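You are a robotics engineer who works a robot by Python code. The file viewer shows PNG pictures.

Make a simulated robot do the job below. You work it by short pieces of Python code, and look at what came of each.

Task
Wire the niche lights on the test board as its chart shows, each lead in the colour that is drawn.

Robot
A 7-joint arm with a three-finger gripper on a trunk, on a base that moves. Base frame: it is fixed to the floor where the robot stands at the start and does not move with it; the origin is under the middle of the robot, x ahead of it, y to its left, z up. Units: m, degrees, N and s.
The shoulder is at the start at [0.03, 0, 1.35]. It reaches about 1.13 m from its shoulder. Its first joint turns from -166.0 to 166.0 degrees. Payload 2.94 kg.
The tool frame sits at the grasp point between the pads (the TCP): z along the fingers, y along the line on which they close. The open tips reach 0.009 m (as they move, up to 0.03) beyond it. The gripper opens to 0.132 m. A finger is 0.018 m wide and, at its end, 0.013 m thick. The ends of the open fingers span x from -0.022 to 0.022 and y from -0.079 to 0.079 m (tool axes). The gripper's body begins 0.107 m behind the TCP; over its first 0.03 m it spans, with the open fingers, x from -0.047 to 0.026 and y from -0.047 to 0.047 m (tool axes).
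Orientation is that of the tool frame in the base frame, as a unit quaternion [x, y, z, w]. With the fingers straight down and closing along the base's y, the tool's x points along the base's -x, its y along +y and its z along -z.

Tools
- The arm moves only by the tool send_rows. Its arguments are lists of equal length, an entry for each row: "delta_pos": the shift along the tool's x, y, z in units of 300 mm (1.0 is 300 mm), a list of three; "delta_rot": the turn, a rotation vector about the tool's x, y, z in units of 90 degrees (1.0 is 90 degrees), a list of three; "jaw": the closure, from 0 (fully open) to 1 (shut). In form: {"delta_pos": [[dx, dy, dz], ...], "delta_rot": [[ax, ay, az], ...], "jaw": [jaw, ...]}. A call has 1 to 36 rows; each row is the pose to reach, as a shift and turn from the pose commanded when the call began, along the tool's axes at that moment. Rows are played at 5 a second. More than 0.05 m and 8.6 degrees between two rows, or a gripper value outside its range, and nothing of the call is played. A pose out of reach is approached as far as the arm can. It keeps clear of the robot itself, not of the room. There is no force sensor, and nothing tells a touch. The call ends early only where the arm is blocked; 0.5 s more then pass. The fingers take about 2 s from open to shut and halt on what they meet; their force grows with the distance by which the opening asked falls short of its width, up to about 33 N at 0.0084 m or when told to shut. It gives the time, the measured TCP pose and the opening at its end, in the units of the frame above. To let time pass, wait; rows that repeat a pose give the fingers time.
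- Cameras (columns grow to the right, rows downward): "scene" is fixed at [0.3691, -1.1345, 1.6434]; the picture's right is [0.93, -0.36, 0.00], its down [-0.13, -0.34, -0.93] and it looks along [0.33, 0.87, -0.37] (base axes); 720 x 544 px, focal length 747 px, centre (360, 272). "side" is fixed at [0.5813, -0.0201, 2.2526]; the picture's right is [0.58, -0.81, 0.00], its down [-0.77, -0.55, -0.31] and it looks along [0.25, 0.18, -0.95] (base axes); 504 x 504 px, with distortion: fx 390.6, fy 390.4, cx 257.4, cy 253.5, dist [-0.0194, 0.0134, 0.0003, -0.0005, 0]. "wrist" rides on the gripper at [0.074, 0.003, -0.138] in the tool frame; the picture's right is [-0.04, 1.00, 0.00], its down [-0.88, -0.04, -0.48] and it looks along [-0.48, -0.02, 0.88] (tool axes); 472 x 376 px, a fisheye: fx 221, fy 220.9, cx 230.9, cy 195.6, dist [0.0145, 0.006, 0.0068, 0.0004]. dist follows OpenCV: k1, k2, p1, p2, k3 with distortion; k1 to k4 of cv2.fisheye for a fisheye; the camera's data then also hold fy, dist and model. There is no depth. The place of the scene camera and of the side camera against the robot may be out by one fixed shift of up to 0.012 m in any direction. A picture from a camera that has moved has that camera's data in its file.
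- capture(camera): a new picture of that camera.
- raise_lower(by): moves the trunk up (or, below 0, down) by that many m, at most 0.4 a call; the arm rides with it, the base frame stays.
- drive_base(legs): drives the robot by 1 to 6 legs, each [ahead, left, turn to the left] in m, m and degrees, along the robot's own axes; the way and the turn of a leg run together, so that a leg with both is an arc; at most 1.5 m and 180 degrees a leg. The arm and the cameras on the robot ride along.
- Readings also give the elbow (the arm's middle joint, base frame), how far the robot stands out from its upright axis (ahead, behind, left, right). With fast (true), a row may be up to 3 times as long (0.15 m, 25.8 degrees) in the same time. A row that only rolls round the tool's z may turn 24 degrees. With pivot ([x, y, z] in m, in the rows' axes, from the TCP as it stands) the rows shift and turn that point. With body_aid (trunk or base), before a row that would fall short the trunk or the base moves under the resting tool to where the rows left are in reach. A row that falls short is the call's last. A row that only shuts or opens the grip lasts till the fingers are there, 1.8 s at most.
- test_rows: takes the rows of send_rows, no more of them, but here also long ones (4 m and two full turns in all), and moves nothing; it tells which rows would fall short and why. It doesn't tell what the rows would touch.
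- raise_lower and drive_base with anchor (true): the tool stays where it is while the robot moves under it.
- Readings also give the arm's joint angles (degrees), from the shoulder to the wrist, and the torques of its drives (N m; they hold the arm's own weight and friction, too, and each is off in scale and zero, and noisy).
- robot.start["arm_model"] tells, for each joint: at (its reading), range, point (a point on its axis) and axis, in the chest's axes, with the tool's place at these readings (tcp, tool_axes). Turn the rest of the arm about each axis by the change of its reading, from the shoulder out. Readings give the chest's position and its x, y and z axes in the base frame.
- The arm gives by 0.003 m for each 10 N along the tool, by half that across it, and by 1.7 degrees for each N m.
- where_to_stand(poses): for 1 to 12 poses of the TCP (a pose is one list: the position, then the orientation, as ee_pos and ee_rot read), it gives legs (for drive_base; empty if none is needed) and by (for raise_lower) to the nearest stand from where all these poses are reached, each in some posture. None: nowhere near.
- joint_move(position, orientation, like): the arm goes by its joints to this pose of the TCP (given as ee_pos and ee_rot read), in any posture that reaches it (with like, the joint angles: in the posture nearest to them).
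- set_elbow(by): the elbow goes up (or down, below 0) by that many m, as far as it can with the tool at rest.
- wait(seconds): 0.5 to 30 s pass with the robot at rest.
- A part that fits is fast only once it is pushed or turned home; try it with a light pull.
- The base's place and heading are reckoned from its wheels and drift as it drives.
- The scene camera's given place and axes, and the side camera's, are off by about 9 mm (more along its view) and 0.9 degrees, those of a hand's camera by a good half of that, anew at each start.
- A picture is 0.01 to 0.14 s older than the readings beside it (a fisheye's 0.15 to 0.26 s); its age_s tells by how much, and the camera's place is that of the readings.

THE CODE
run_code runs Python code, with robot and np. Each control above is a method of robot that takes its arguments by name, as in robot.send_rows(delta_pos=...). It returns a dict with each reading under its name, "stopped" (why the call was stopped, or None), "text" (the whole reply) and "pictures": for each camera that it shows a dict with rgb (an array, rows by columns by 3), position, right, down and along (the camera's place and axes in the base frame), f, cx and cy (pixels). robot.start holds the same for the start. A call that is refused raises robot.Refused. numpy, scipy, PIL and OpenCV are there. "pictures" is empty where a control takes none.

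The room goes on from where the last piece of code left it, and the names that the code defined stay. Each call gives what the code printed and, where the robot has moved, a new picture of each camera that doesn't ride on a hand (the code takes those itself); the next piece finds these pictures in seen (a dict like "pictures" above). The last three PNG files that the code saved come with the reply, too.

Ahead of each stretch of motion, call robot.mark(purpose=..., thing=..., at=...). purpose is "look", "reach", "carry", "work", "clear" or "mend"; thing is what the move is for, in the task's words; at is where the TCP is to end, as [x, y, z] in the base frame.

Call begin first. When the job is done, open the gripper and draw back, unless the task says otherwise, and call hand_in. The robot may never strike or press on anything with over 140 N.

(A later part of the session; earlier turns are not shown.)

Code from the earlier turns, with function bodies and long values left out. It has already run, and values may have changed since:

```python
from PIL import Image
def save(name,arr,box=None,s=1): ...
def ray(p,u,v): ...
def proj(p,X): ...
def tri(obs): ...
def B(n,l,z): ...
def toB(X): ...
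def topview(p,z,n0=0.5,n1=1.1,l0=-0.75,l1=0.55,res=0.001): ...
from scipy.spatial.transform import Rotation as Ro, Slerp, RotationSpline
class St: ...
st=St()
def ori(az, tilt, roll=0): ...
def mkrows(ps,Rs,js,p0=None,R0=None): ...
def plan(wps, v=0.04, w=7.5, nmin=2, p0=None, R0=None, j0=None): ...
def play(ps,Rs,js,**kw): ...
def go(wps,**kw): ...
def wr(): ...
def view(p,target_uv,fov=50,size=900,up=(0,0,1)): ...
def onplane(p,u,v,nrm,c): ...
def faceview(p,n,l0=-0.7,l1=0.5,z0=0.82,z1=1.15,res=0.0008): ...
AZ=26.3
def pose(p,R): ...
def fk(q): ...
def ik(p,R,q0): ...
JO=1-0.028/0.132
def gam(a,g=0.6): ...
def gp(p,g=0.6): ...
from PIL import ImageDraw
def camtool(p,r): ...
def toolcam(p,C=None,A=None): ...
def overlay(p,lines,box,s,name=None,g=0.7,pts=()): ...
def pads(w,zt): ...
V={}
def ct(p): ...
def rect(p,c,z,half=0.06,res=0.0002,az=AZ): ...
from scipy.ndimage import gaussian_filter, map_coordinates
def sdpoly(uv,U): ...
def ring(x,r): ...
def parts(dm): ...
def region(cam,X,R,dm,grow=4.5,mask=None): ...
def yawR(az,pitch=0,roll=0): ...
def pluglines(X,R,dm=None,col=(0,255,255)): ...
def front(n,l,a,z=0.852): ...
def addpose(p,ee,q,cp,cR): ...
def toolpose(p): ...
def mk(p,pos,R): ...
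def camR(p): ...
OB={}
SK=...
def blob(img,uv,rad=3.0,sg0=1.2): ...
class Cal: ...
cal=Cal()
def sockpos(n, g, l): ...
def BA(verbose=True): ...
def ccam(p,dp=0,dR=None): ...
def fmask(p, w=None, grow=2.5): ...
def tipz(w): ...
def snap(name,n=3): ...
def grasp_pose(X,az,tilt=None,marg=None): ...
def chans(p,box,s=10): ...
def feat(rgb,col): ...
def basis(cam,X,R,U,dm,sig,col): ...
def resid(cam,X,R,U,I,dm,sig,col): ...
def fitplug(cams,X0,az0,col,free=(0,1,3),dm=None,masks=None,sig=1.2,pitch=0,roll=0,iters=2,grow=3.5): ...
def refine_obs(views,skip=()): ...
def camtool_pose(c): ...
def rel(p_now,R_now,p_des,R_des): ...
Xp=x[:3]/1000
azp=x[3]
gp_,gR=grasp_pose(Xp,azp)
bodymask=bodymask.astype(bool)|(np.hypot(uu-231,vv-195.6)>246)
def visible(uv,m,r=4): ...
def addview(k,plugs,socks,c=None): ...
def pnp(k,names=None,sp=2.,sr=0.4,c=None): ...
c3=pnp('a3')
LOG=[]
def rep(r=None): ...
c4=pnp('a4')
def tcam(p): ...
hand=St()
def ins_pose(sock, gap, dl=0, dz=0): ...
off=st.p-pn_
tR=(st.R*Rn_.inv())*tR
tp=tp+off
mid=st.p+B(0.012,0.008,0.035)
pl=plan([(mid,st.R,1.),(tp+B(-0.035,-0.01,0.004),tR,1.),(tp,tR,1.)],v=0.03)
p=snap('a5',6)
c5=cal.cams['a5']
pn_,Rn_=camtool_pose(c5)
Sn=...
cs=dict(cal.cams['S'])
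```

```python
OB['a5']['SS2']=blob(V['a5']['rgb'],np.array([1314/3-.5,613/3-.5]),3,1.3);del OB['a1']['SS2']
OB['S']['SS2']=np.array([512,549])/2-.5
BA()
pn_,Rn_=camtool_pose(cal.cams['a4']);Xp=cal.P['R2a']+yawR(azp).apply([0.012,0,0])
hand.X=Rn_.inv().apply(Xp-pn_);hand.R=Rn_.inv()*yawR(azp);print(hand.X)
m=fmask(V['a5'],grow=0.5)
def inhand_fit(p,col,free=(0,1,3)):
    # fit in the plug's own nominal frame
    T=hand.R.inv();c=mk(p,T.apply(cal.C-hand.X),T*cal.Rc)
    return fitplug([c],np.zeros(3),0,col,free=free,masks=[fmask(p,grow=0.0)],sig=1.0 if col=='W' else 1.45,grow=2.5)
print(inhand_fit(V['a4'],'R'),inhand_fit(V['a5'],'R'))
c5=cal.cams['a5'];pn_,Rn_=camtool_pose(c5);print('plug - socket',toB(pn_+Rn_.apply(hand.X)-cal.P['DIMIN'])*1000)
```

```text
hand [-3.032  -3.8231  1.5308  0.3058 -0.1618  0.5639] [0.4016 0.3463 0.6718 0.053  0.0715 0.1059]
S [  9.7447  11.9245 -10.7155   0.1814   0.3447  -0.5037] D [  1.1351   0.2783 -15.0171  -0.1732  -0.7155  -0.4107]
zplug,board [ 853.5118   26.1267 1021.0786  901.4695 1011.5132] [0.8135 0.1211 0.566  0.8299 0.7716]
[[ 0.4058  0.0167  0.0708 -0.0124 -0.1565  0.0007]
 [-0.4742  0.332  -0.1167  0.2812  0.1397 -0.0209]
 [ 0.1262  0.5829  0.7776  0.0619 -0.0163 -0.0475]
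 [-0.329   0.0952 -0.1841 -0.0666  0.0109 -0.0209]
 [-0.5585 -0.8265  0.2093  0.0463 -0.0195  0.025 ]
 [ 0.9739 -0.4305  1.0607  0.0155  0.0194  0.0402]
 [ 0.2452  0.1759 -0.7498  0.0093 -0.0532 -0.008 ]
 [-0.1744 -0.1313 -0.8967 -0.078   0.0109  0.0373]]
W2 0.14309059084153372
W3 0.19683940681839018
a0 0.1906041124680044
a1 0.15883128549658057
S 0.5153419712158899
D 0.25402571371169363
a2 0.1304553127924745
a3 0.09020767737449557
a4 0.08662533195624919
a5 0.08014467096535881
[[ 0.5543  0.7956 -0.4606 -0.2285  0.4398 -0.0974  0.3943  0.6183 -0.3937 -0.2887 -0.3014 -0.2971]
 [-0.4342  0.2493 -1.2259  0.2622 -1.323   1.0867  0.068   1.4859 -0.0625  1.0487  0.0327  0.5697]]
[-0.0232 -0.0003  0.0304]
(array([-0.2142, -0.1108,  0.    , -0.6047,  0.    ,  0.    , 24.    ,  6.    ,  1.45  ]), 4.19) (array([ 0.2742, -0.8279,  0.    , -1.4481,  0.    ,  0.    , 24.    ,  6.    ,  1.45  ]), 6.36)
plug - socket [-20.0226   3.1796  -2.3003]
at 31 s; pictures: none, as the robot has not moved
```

```python
tp,tR=rel(pn_,Rn_,*ins_pose('DIMIN',0.0125))
r=go([(tp,tR,1.)],v=0.004,nmin=3);rep();p=snap('a6',6)
def socks_obs(k,names,c=None,plugs=(),center=None):
    c=c or ccam(V[k]);m=fmask(V[k])|bodymask
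    for it in range(2):
        o={}
        for n in names:
            uv=proj(c,cal.P[n])
            if visible(uv,m,3) or n==center:
                rp=0.003*221/np.linalg.norm(cal.P[n]-c['position'])
                if it==0:
                    g=gaussian_filter(V[k]['rgb'].astype(float).sum(2),rp*0.5)-gaussian_filter(V[k]['rgb'].astype(float).sum(2),rp*1.5);u,v=np.round(uv).astype(int);w_=3
                    sub=g[v-w_:v+w_+1,u-w_:u+w_+1];i,j=np.unravel_index(sub.argmin(),sub.shape);uv=np.array([u-w_+j,v-w_+i],float)
                o[n]=blob(V[k]['rgb'],blob(V[k]['rgb'],uv,rp+2,rp*0.7),rp+1.5,rp*0.7)
        OB[k]=o;c=pnp(k,c=ccam(V[k]),sp=1.5,sr=0.08)
    print({n:np.round(OB[k][n]-proj(c,cal.P[n]),2).tolist() for n in OB[k]});return c
c6=socks_obs('a6',['A','B','SSIN','SS3','SS2','SS1','spG','SENIN','SENOUT'])
pn_,Rn_=camtool_pose(c6);print('plug - socket',toB(pn_+Rn_.apply(hand.X)-cal.P['DIMIN'])*1000)
def ringl(X,r=0.003,col=(255,255,0)):
    rr=ring(0,r);return [(yawR(cal.g[0]).apply(np.vstack([rr,rr[:1]]))+X,col)]
overlay(c6,pluglines(pn_+Rn_.apply(hand.X),Rn_*hand.R)+ringl(cal.P['DIMIN']),(212,175,262,230),20,'a.png');overlay(c6,[],(212,175,262,230),20,'b.png',g=0.5)
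```

```text
t 31.6 pos [0.9815 0.0324 0.9278] err(n,l,z) mm [ 0.4  2.3 -2.1] rot [-0.29 -0.09  0.28] w 0.0128 q [-38.1, 28.8, 37.5, 66.4, -3.0, 38.9, 14.2] tq [0.5, -44.58, -36.64, -11.19, 0.02, -0.17, -0.05]
pnp [-0.348   0.1349 -1.0687  0.0215 -0.0003 -0.0013] [0.1095 0.1944 0.1156 0.0484 0.0641 0.0319] 0.06070868625684292
pnp [-0.3484  0.1349 -1.0688  0.0215 -0.0003 -0.0014] [0.1095 0.1944 0.1156 0.0484 0.0641 0.0319] 0.0606882098634357
{'A': [0.07, -0.04], 'B': [-0.01, 0.0], 'SSIN': [-0.02, 0.01], 'SS3': [-0.04, -0.05], 'SS2': [-0.08, -0.08], 'SS1': [-0.03, -0.01], 'spG': [0.08, 0.18], 'SENIN': [-0.01, 0.02], 'SENOUT': [-0.0, -0.0]}
plug - socket [-12.4411  -0.6782  -0.6555]
at 32 s; pictures: scene, side, a.png, b.png
```

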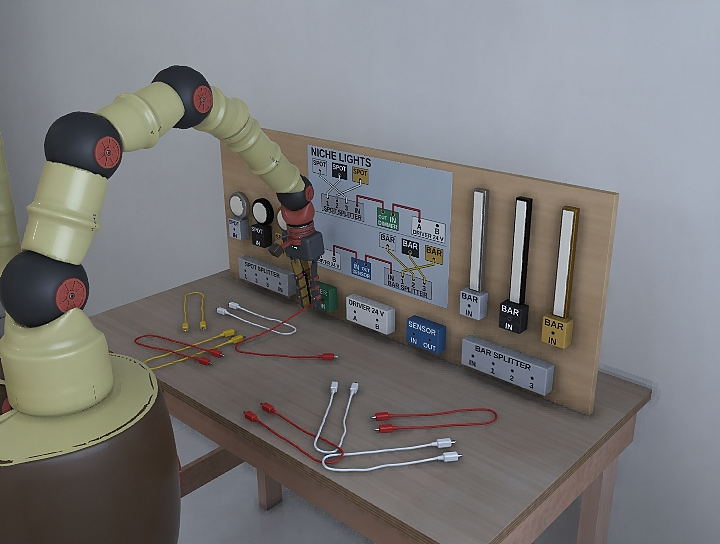

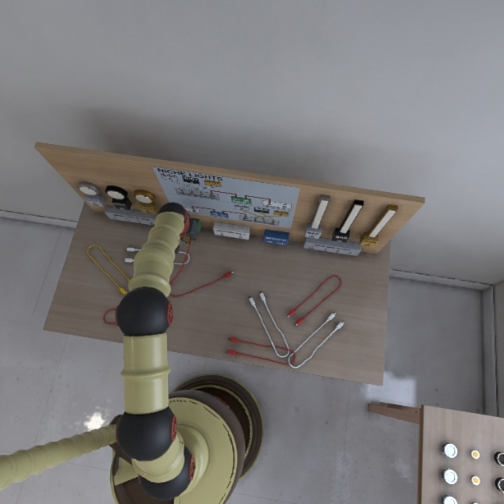

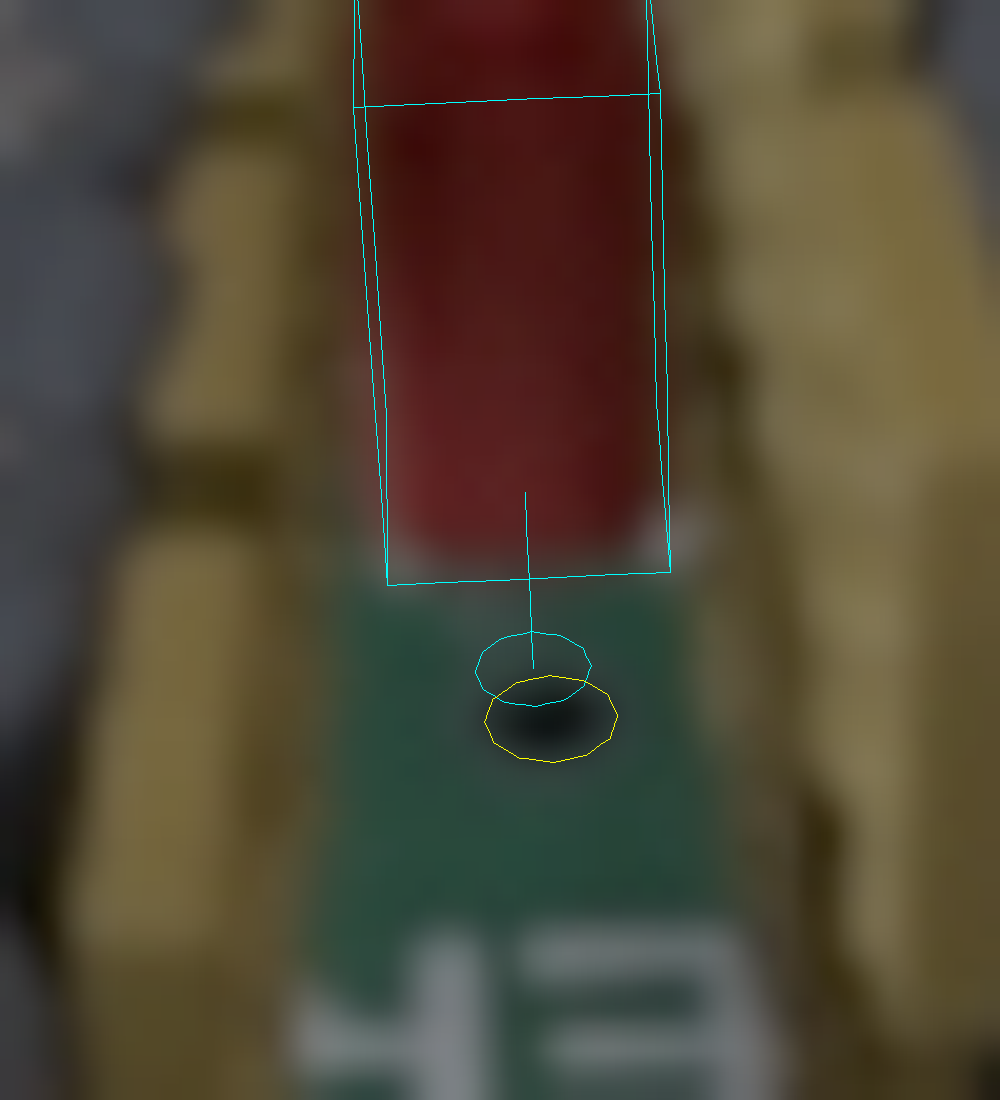

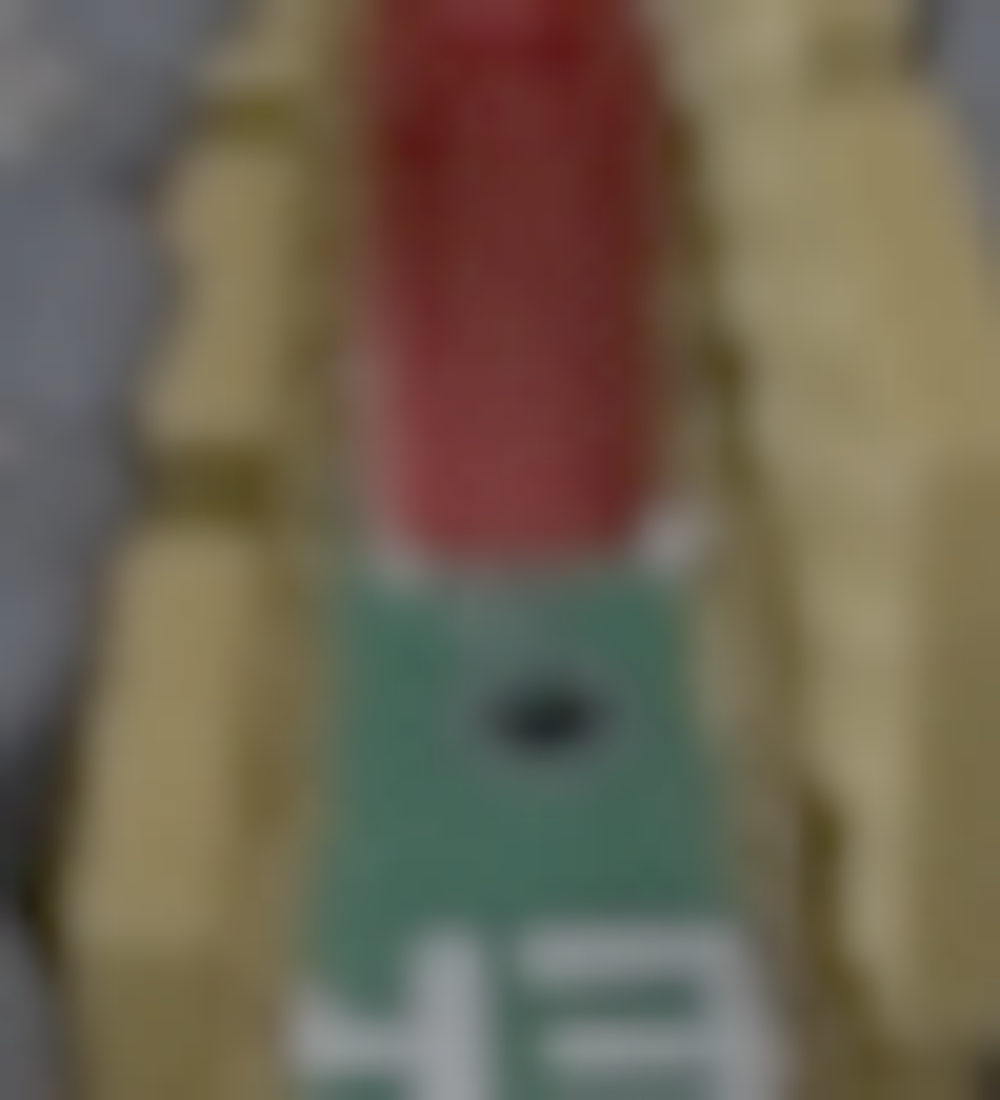

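```python
a=V['a6']['rgb'].astype(float)
print(np.round(feat(a,'R')[198:208,229:248]).astype(int))
hand.X=hand.X+np.array([0,-0.0005,0])
def push(sock,c,gaps,dl=0,dz=0):
    pn_,Rn_=camtool_pose(c);ps=[];Rs=[]
    for g in gaps:
        a,b=rel(pn_,Rn_,*ins_pose(sock,g,dl,dz));ps.append(a);Rs.append(b)
    return ps,Rs
robot.mark(purpose='work',thing='red lead into DIMMER IN',at=ins_pose('DIMIN',0)[0].tolist())
ps,Rs=push('DIMIN',c6,[0.0118,0.0105,0.008,0.005,0.002,-0.0005])
r=play(ps,Rs,[1.]*len(ps));rep();p=snap('a7',6)
c7=socks_obs('a7',['A','B','SSIN','SS3','SS2','SS1','spG','SENIN','SENOUT'])
pn_,Rn_=camtool_pose(c7);print('plug - socket',toB(pn_+Rn_.apply(hand.X)-cal.P['DIMIN'])*1000)
overlay(c7,pluglines(pn_+Rn_.apply(hand.X),Rn_*hand.R)+ringl(cal.P['DIMIN']),(207,150,267,230),14,'a.png',g=0.55)
```

```text
[[ 13  26  39  45  47  46  44  44  43  42  41  39  36  33  28  21  16  12   9]
 [ 11  24  37  46  47  46  45  44  44  43  42  39  36  33  28  21  15  10   9]
 [  7  19  33  43  45  45  44  44  43  42  41  38  36  31  25  18  12   9   8]
 [  3  12  25  34  38  40  40  39  38  38  37  34  30  26  20  13   8   6   6]
 [ -2   4  13  21  25  27  28  28  27  27  25  23  19  15   9   5   3   4   7]
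 [ -7  -6  -2   4   9  11  13  13  12  11  10   7   3   0  -4  -6  -4   1   5]
 [-11 -14 -13 -10  -7  -4  -2  -1  -2  -3  -4  -7  -9 -13 -14 -14 -10  -2   4]
 [-14 -19 -20 -19 -17 -14 -11 -10 -10 -11 -12 -14 -17 -19 -20 -18 -13  -5   2]
 [-15 -20 -23 -22 -21 -18 -15 -14 -14 -14 -15 -16 -19 -20 -21 -20 -15  -6   2]
 [-14 -20 -23 -22 -22 -19 -15 -14 -14 -13 -13 -15 -16 -19 -20 -20 -15  -7   1]]
t 33.3 pos [0.9921 0.0334 0.9283] err(n,l,z) mm [-2.   2.2 -2.3] rot [0.05 0.14 0.15] w 0.0128 q [-37.8, 31.0, 36.2, 64.2, -2.1, 40.6, 13.5] tq [2.82, -46.99, -39.42, -14.12, -0.75, -2.7, 0.0]
pnp [-1.2614 -0.8863  0.0865 -0.1123 -0.0678  0.0134] [0.1248 0.2133 0.1364 0.0742 0.086  0.0387] 0.0690526505292508
pnp [-1.2613 -0.8867  0.0865 -0.1122 -0.0679  0.0134] [0.1248 0.2133 0.1365 0.0742 0.086  0.0387] 0.06906695322978539
{'A': [0.04, -0.1], 'B': [-0.05, 0.02], 'SSIN': [-0.01, 0.05], 'SS3': [-0.03, -0.0], 'SS2': [-0.07, -0.06], 'SS1': [0.02, -0.04], 'spG': [0.04, 0.16], 'SENIN': [0.14, -0.03]}
plug - socket [-3.3886 -0.4192  0.6115]
at 33 s; pictures: scene, side, a.png
```

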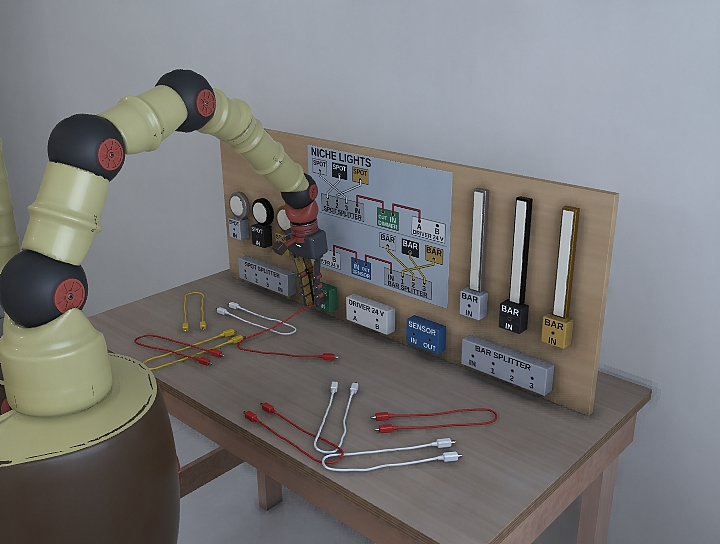

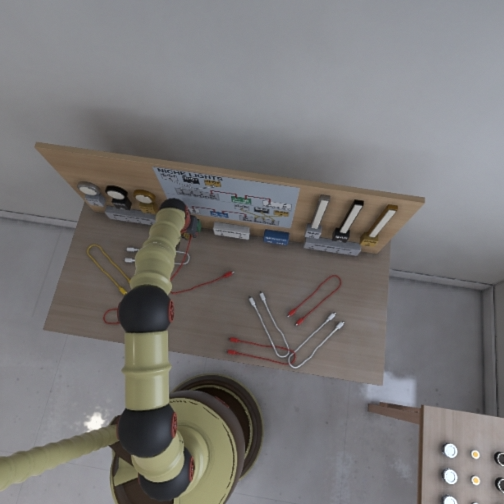

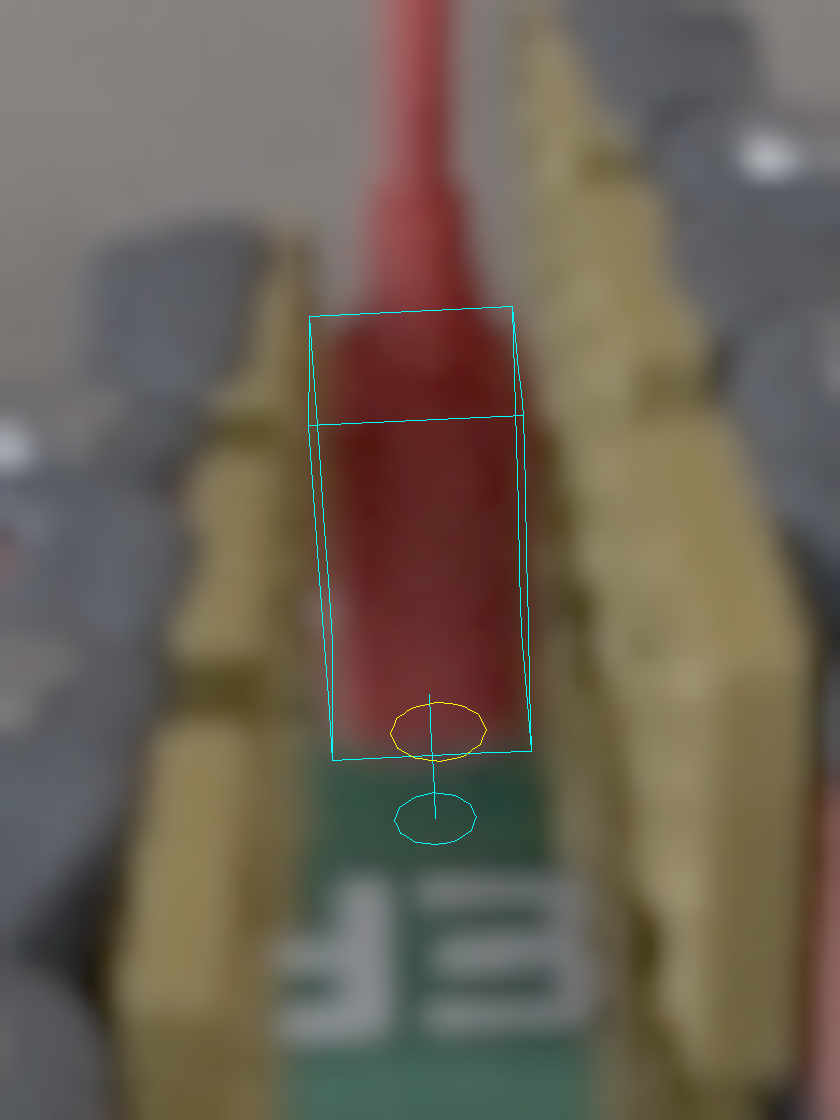

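```python
NB=yawR(cal.g[0]).apply([1,0,0.])
p0=st.p.copy()
r=play([p0+NB*d for d in(0.0015,0.003)],[st.R]*2,[1.]*2);rep();p=snap('a8',6)
c8=socks_obs('a8',['A','B','SSIN','SS3','SS2','SS1','spG','SENIN','SENOUT'])
pn_,Rn_=camtool_pose(c8);print('plug - socket',toB(pn_+Rn_.apply(hand.X)-cal.P['DIMIN'])*1000)
overlay(c8,pluglines(pn_+Rn_.apply(hand.X),Rn_*hand.R)+ringl(cal.P['DIMIN']),(207,150,267,230),14,'a.png',g=0.55)
```

```text
t 33.9 pos [0.9922 0.0334 0.9284] err(n,l,z) mm [-4.9  2.3 -2.2] rot [-0.02  0.39  0.25] w 0.0128 q [-37.8, 31.4, 36.0, 63.8, -2.0, 41.0, 13.4] tq [4.67, -47.43, -43.14, -17.11, -1.21, -4.51, 0.1]
pnp [ 1.1213 -0.186   0.1587 -0.0068 -0.106  -0.098 ] [0.1232 0.1962 0.1245 0.0595 0.0883 0.0374] 0.07858203088356618
pnp [ 1.121  -0.186   0.1586 -0.0068 -0.106  -0.0981] [0.1233 0.1962 0.1245 0.0595 0.0883 0.0374] 0.07876311137928149
{'A': [0.05, -0.13], 'B': [0.04, -0.01], 'SSIN': [0.02, -0.08], 'SS3': [0.06, -0.06], 'SS2': [0.01, -0.04], 'SS1': [0.01, -0.03], 'spG': [-0.08, 0.2], 'SENIN': [-0.02, 0.12]}
plug - socket [-1.1679 -0.3617  0.6046]
at 34 s; pictures: scene, side, a.png
```

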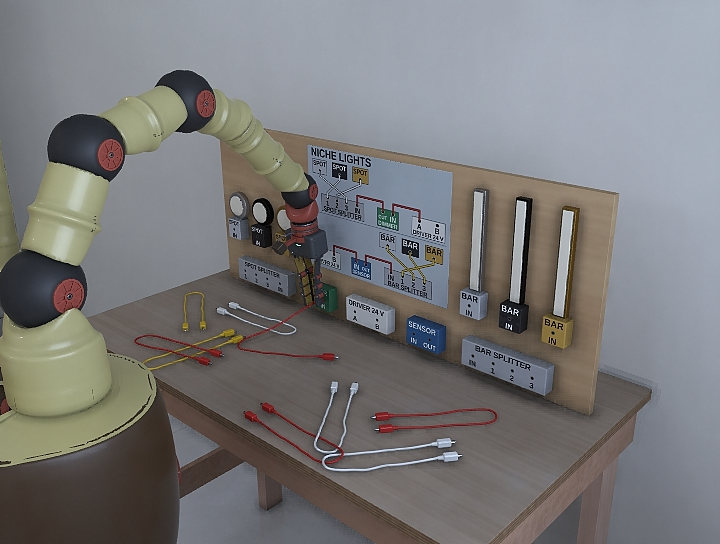

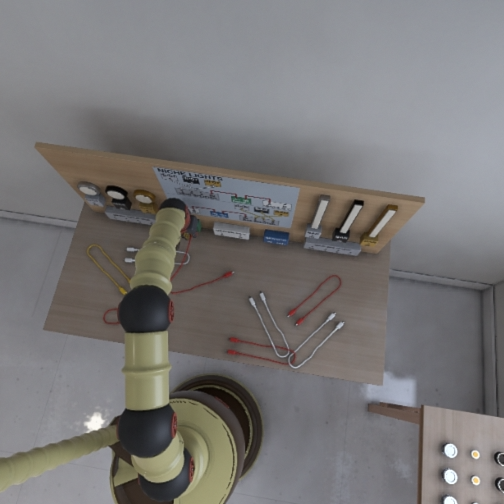

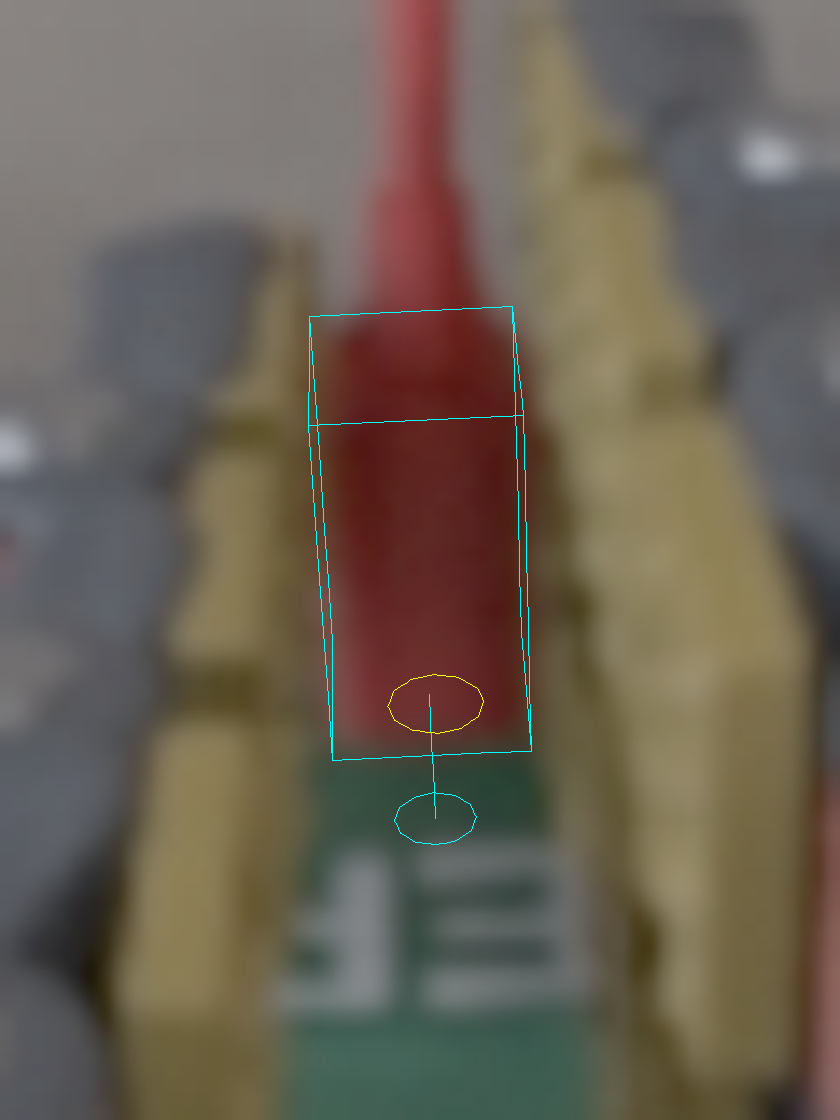

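```python
p0=st.p.copy()
r=play([p0+NB*d for d in(0.001,0.002)],[st.R]*2,[1.]*2);rep();p=snap('a9',6)
c9=socks_obs('a9',['A','B','SSIN','SS3','SS2','SS1','spG','SENIN','SENOUT'])
pn_,Rn_=camtool_pose(c9);print('plug - socket',toB(pn_+Rn_.apply(hand.X)-cal.P['DIMIN'])*1000)
def frontedge(p,col):
    f=feat(p['rgb'],col)[190:212,234:241].mean(1);return np.round(f).astype(int)
for k in('a6','a7','a8','a9'):print(frontedge(V[k],'R'))
overlay(c9,pluglines(pn_+Rn_.apply(hand.X),Rn_*hand.R)+ringl(cal.P['DIMIN']),(207,150,267,230),14,'a.png',g=0.55)
```

```text
t 34.4 pos [0.9923 0.0334 0.9285] err(n,l,z) mm [-6.8  2.2 -2.1] rot [0.01 0.5  0.26] w 0.0128 q [-37.7, 31.7, 35.9, 63.5, -1.9, 41.3, 13.2] tq [3.94, -47.44, -44.09, -18.49, -1.19, -5.28, 0.06]
pnp [ 1.0197  0.443   0.2802 -0.0067 -0.0527 -0.0256] [0.1143 0.1945 0.1182 0.0547 0.0712 0.0347] 0.06325398442046266
pnp [ 1.0197  0.443   0.2802 -0.0067 -0.0527 -0.0256] [0.1143 0.1945 0.1182 0.0547 0.0712 0.0347] 0.0632540992295645
{'A': [0.07, -0.1], 'B': [-0.06, 0.04], 'SSIN': [-0.0, -0.08], 'SS3': [0.05, -0.02], 'SS2': [-0.01, -0.04], 'SS1': [-0.04, -0.03], 'spG': [-0.02, 0.16], 'SENIN': [0.05, 0.01]}
plug - socket [-1.1508 -0.3193  0.6618]
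[ 35  35  36  37  39  39  41  42  43  43  42  38  26  11  -3 -12 -15 -15 -13 -10  -8  -7]
[ 33  34  35  36  37  39  40  41  42  43  43  40  31  17   2  -9 -14 -15 -15 -14 -13 -12]
[ 33  34  35  36  37  38  39  41  42  43  42  37  26  10  -4 -11 -13 -13 -12 -10  -8  -7]
[ 32  32  33  34  35  36  38  39  40  41  40  36  25  10  -4 -11 -13 -12 -11  -9  -7  -7]
at 34 s; pictures: scene, side, a.png
```

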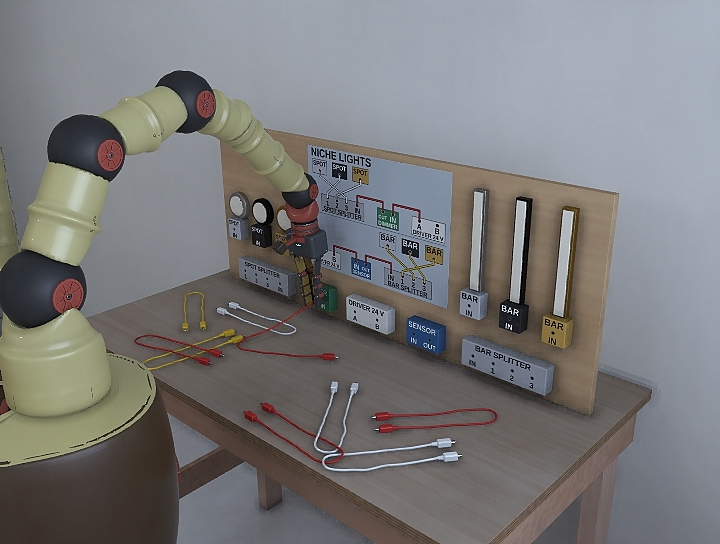

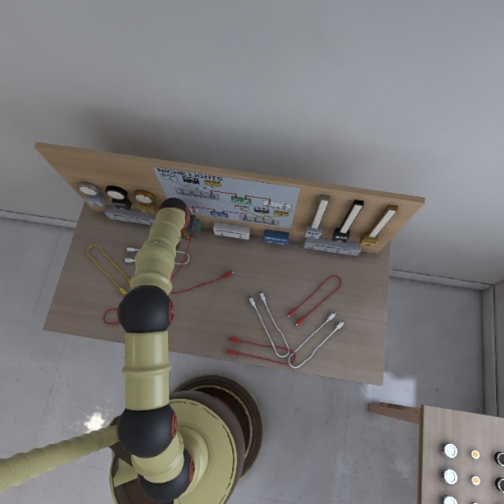

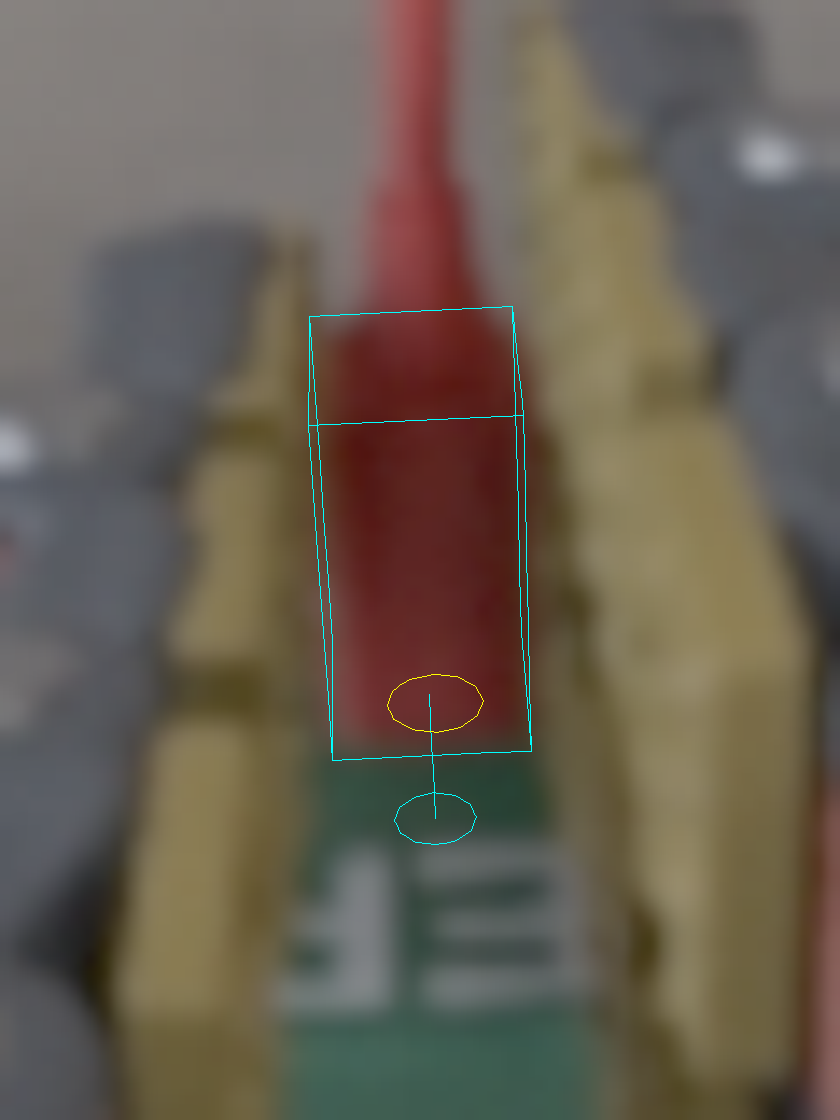

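```python
p0=st.p.copy()
r=play([p0-NB*d for d in(0.004,0.0075,0.0082)],[st.R]*3,[1.]*3);rep();p=snap('a10',6)
c10=socks_obs('a10',['A','B','SSIN','SS3','SS2','SS1','spG','SENIN','SENOUT'])
pn_,Rn_=camtool_pose(c10);print('plug - socket',toB(pn_+Rn_.apply(hand.X)-cal.P['DIMIN'])*1000)
print(frontedge(V['a10'],'R'))
```

```text
t 35.1 pos [0.992  0.0334 0.9281] err(n,l,z) mm [ 1.1  2.3 -2.5] rot [-0.03 -0.19  0.14] w 0.0128 q [-37.9, 30.5, 36.5, 64.6, -2.2, 40.0, 13.6] tq [1.78, -46.06, -36.61, -11.64, -0.6, -1.05, 0.12]
pnp [ 0.9968 -0.2247  0.5201 -0.0434  0.0269  0.0594] [0.1414 0.2028 0.1261 0.0583 0.0676 0.0384] 0.08649865211847556
pnp [ 0.9968 -0.2247  0.5201 -0.0434  0.0269  0.0594] [0.1414 0.2028 0.1261 0.0583 0.0676 0.0384] 0.08649862662948715
{'A': [-0.03, -0.1], 'B': [-0.03, 0.01], 'SSIN': [-0.11, 0.01], 'SS3': [-0.04, 0.04], 'SS2': [-0.06, 0.03], 'SS1': [-0.01, 0.06], 'spG': [0.27, -0.01], 'SENIN': [0.11, 0.0]}
plug - socket [-1.0656 -0.5541  0.5604]
[ 33  34  34  35  36  37  39  41  41  42  41  36  26  11  -3 -11 -13 -13 -12 -10  -9  -8]
at 35 s; pictures: scene, side
```

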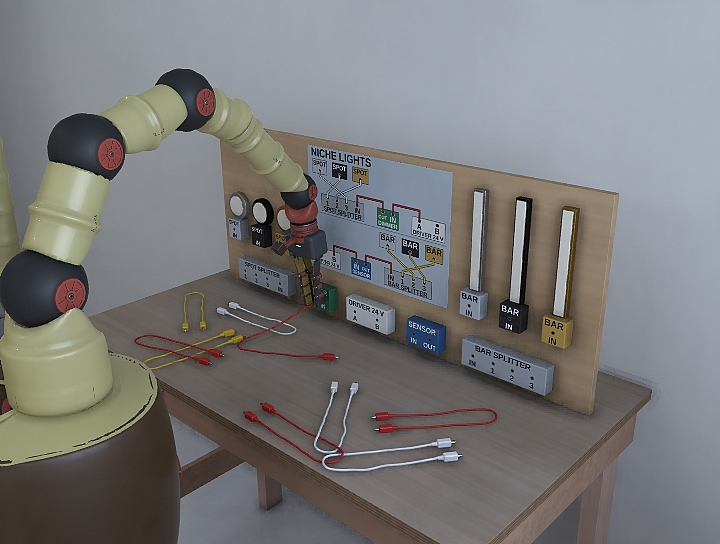

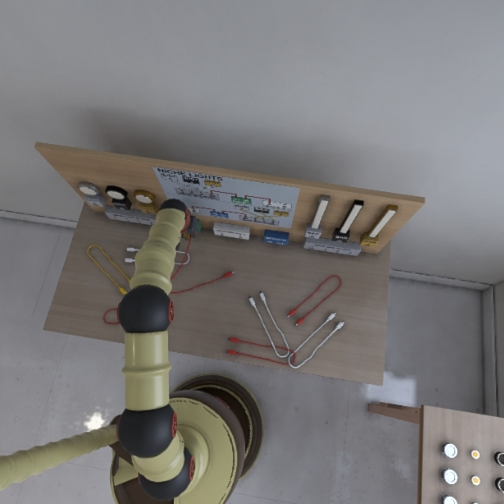

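```python
p0=st.p.copy()
r=play([p0-NB*d for d in(0.002,)],[st.R],[1.]);rep();p=snap('a11',6)
c11=socks_obs('a11',['A','B','SSIN','SS3','SS2','SS1','spG','SENIN','SENOUT'])
pn_,Rn_=camtool_pose(c11);print('plug - socket',toB(pn_+Rn_.apply(hand.X)-cal.P['DIMIN'])*1000)
print(frontedge(V['a11'],'R'))
def fixed(name,n=3):
    c=dict(cal.cams['S' if name=='scene' else 'D']);c['rgb']=np.mean([robot.capture(camera=name)['pictures'][name]['rgb'] for _ in range(n)],0).round().astype(np.uint8);return c
def tops(name='a.png',z=None):
    z=z or cal.zp;cs,cd=fixed('scene'),fixed('side')
    im=Image.fromarray(np.vstack([topview(cd,z,0.55,1.1),topview(cs,z,0.55,1.1)]));d=ImageDraw.Draw(im)
    for o in(0,550):
        for l in np.arange(-0.7,0.51,0.1): d.text((int((0.55-l)*1000)-8,o+538),'%.1f'%l,fill=(0,255,255));d.line([((0.55-l)*1000,o+525),((0.55-l)*1000,o+535)],fill=(0,255,255))
        for n in np.arange(0.6,1.05,0.1): d.text((14,o+int((1.1-n)*1000)-5),'%.1f'%n,fill=(0,255,255));d.line([(0,o+(1.1-n)*1000),(10,o+(1.1-n)*1000)],fill=(0,255,255))
    im.save(name);return cs,cd
cs,cd=tops()
```

```text
t 35.6 pos [0.9919 0.0335 0.928 ] err(n,l,z) mm [ 3.   2.3 -2.6] rot [-0.06 -0.31  0.14] w 0.0128 q [-37.9, 30.1, 36.7, 65.0, -2.3, 39.6, 13.8] tq [0.43, -46.15, -35.25, -10.02, -0.07, 0.55, 0.03]
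pnp [ 0.8306  0.2166 -0.1721 -0.011  -0.0002  0.0007] [0.1182 0.1852 0.1133 0.0516 0.0611 0.0345] 0.05615297564211169
pnp [ 0.8306  0.2166 -0.1721 -0.011  -0.0002  0.0007] [0.1182 0.1852 0.1133 0.0516 0.0611 0.0345] 0.056153138450628484
{'A': [-0.01, -0.13], 'B': [0.02, -0.02], 'SSIN': [-0.05, -0.02], 'SS3': [-0.01, -0.01], 'SS2': [-0.05, 0.01], 'SS1': [-0.02, 0.01], 'spG': [0.1, 0.07], 'SENIN': [0.04, 0.09]}
plug - socket [-1.1128 -0.4797  0.5254]
[ 33  34  34  35  35  36  38  39  40  41  41  36  25  11  -2 -10 -13 -12 -12 -11  -9  -7]
at 36 s; pictures: scene, side, a.png
```

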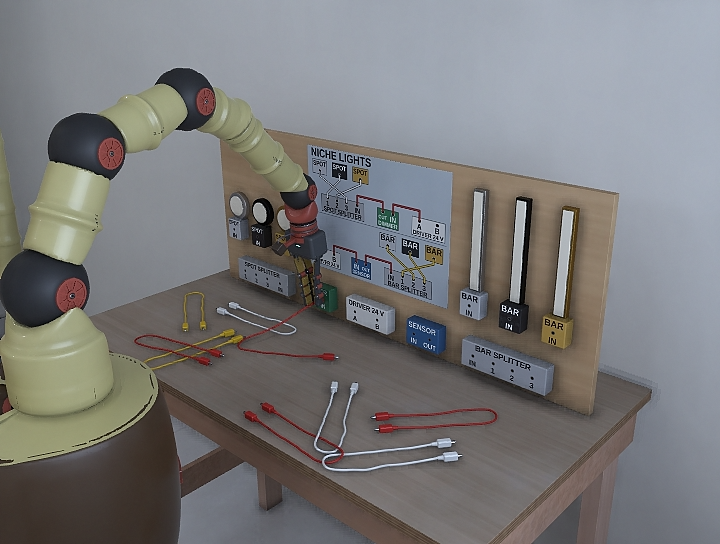

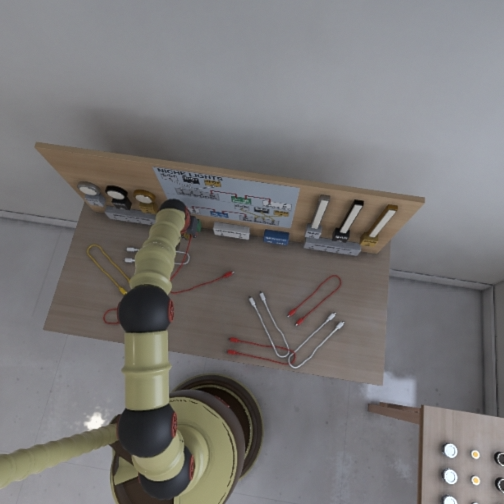

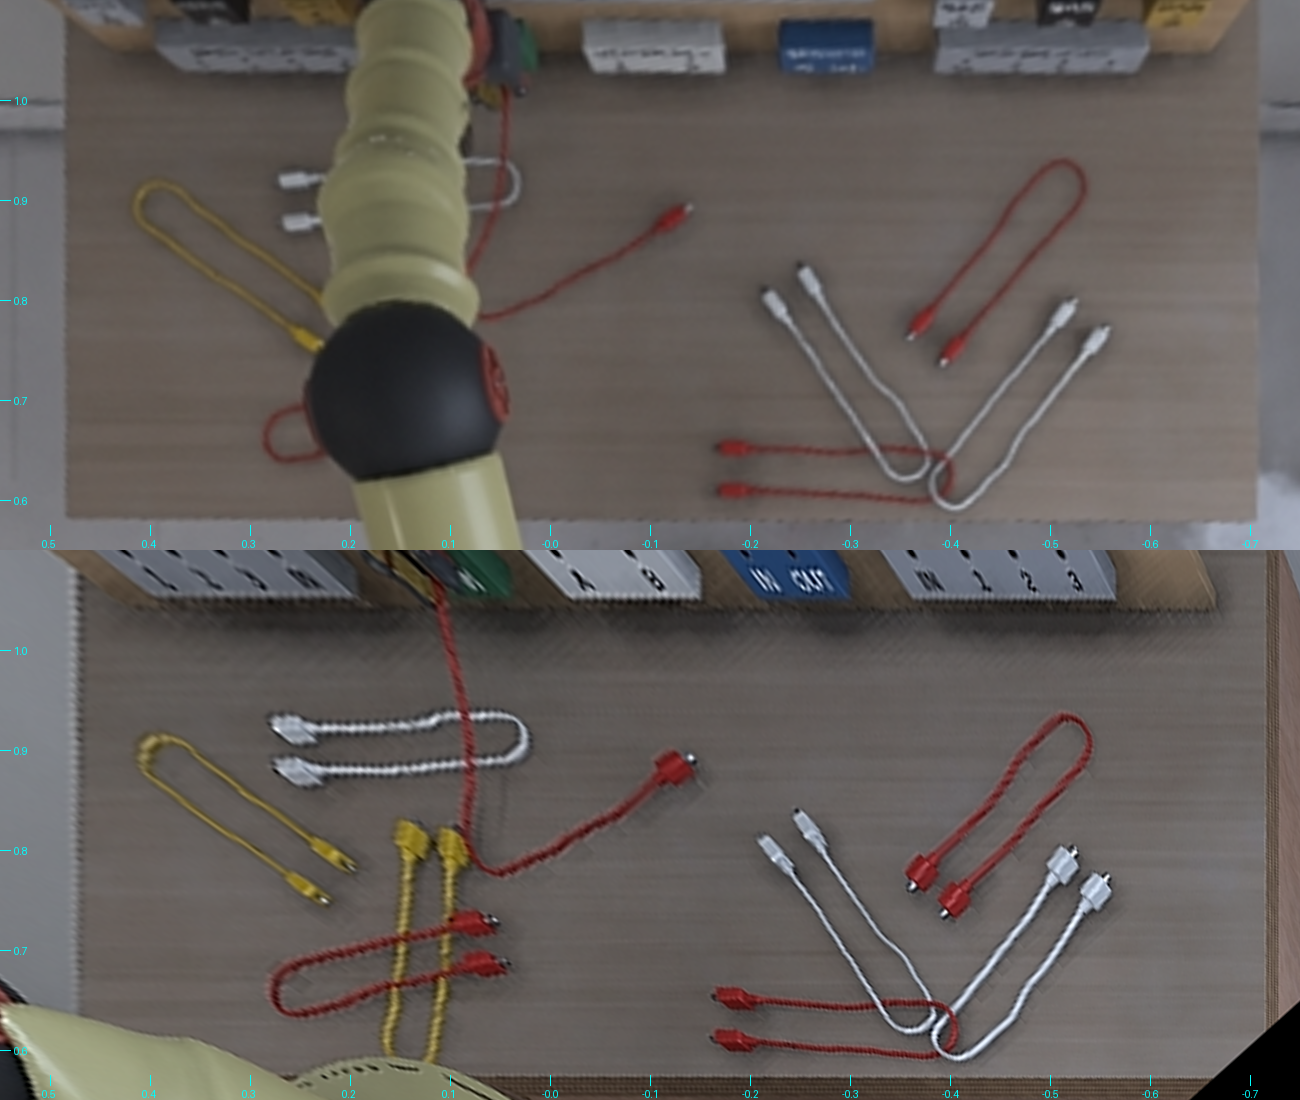

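```python
HOME=np.array([-0.0011,-0.0003,0.0006]) # plug minus socket when seated, as I measure it
def settle(pl,k=2): return pl[0]+[pl[0][-1]]*k,pl[1]+[pl[1][-1]]*k,pl[2]+[pl[2][-1]]*k
def locate(n,l,a,col,cams,z=None):
    X=front(n,l,a,z or cal.zp);x,e=fitplug(cams,X,AZ+a,col,sig=0.7,iters=3,grow=3);c=toB(x[:3]/1000-yawR(x[3]).apply([0.012,0,0]));print('plug',c,round(x[3]-AZ,1),e);return x[:3]/1000,x[3]
Xp,azp=locate(0.881,-0.120,-57,'R',[cs,cd])
def offs():
    # commanded minus measured, from the last free readings
    return OFFP,OFFR
OFFP=-B(0.7,2.2,-1.2)/1000;OFFR=Ro.from_rotvec(-B(-0.1,-0.1,0.1),degrees=True)
def cmd(p,R): return p+OFFP,OFFR*R
def release():
    play([st.p],[st.R],[JO])
gp_,gR=grasp_pose(Xp,azp);pre=cmd(gp_-gR.apply([0,0,0.03]),gR)
up=st.p+B(-0.008,0,0.028)
pl=settle(plan([(up,st.R,JO),((up+pre[0])/2+[0,0,0.02],Slerp([0,1],Ro.concatenate([st.R,pre[1]]))(0.55),JO),(pre[0],pre[1],JO)],v=0.03,j0=JO))
print(len(pl[0]),robot.test_rows(**mkrows(*pl))['text'])
robot.mark(purpose='clear',thing='red lead',at=up.tolist());release()
robot.mark(purpose='reach',thing='red lead, other plug',at=gp_.tolist())
r=play(*pl);rep();p=snap('b1',4)
c=ccam(p);overlay(c,pluglines(Xp,yawR(azp)),(0,0,472,376),3,'a.png',pts=[(cal.P[n],(255,255,0)) for n in SK])
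```

```text
plug [ 0.8831 -0.1242  0.8535] -54.9 4.47
12 every row is in reach
t 39.7 pos [ 0.8699 -0.1086  0.9112] err(n,l,z) mm [-1.3  1.9 -0.5] rot [0.04 0.02 0.06] w 0.0277 q [-28.9, 15.1, 46.3, 81.8, -12.1, 32.8, 67.6] tq [0.18, -35.99, -33.38, -9.22, -0.26, 0.0, 0.04]
at 40 s; pictures: scene, side, a.png
```

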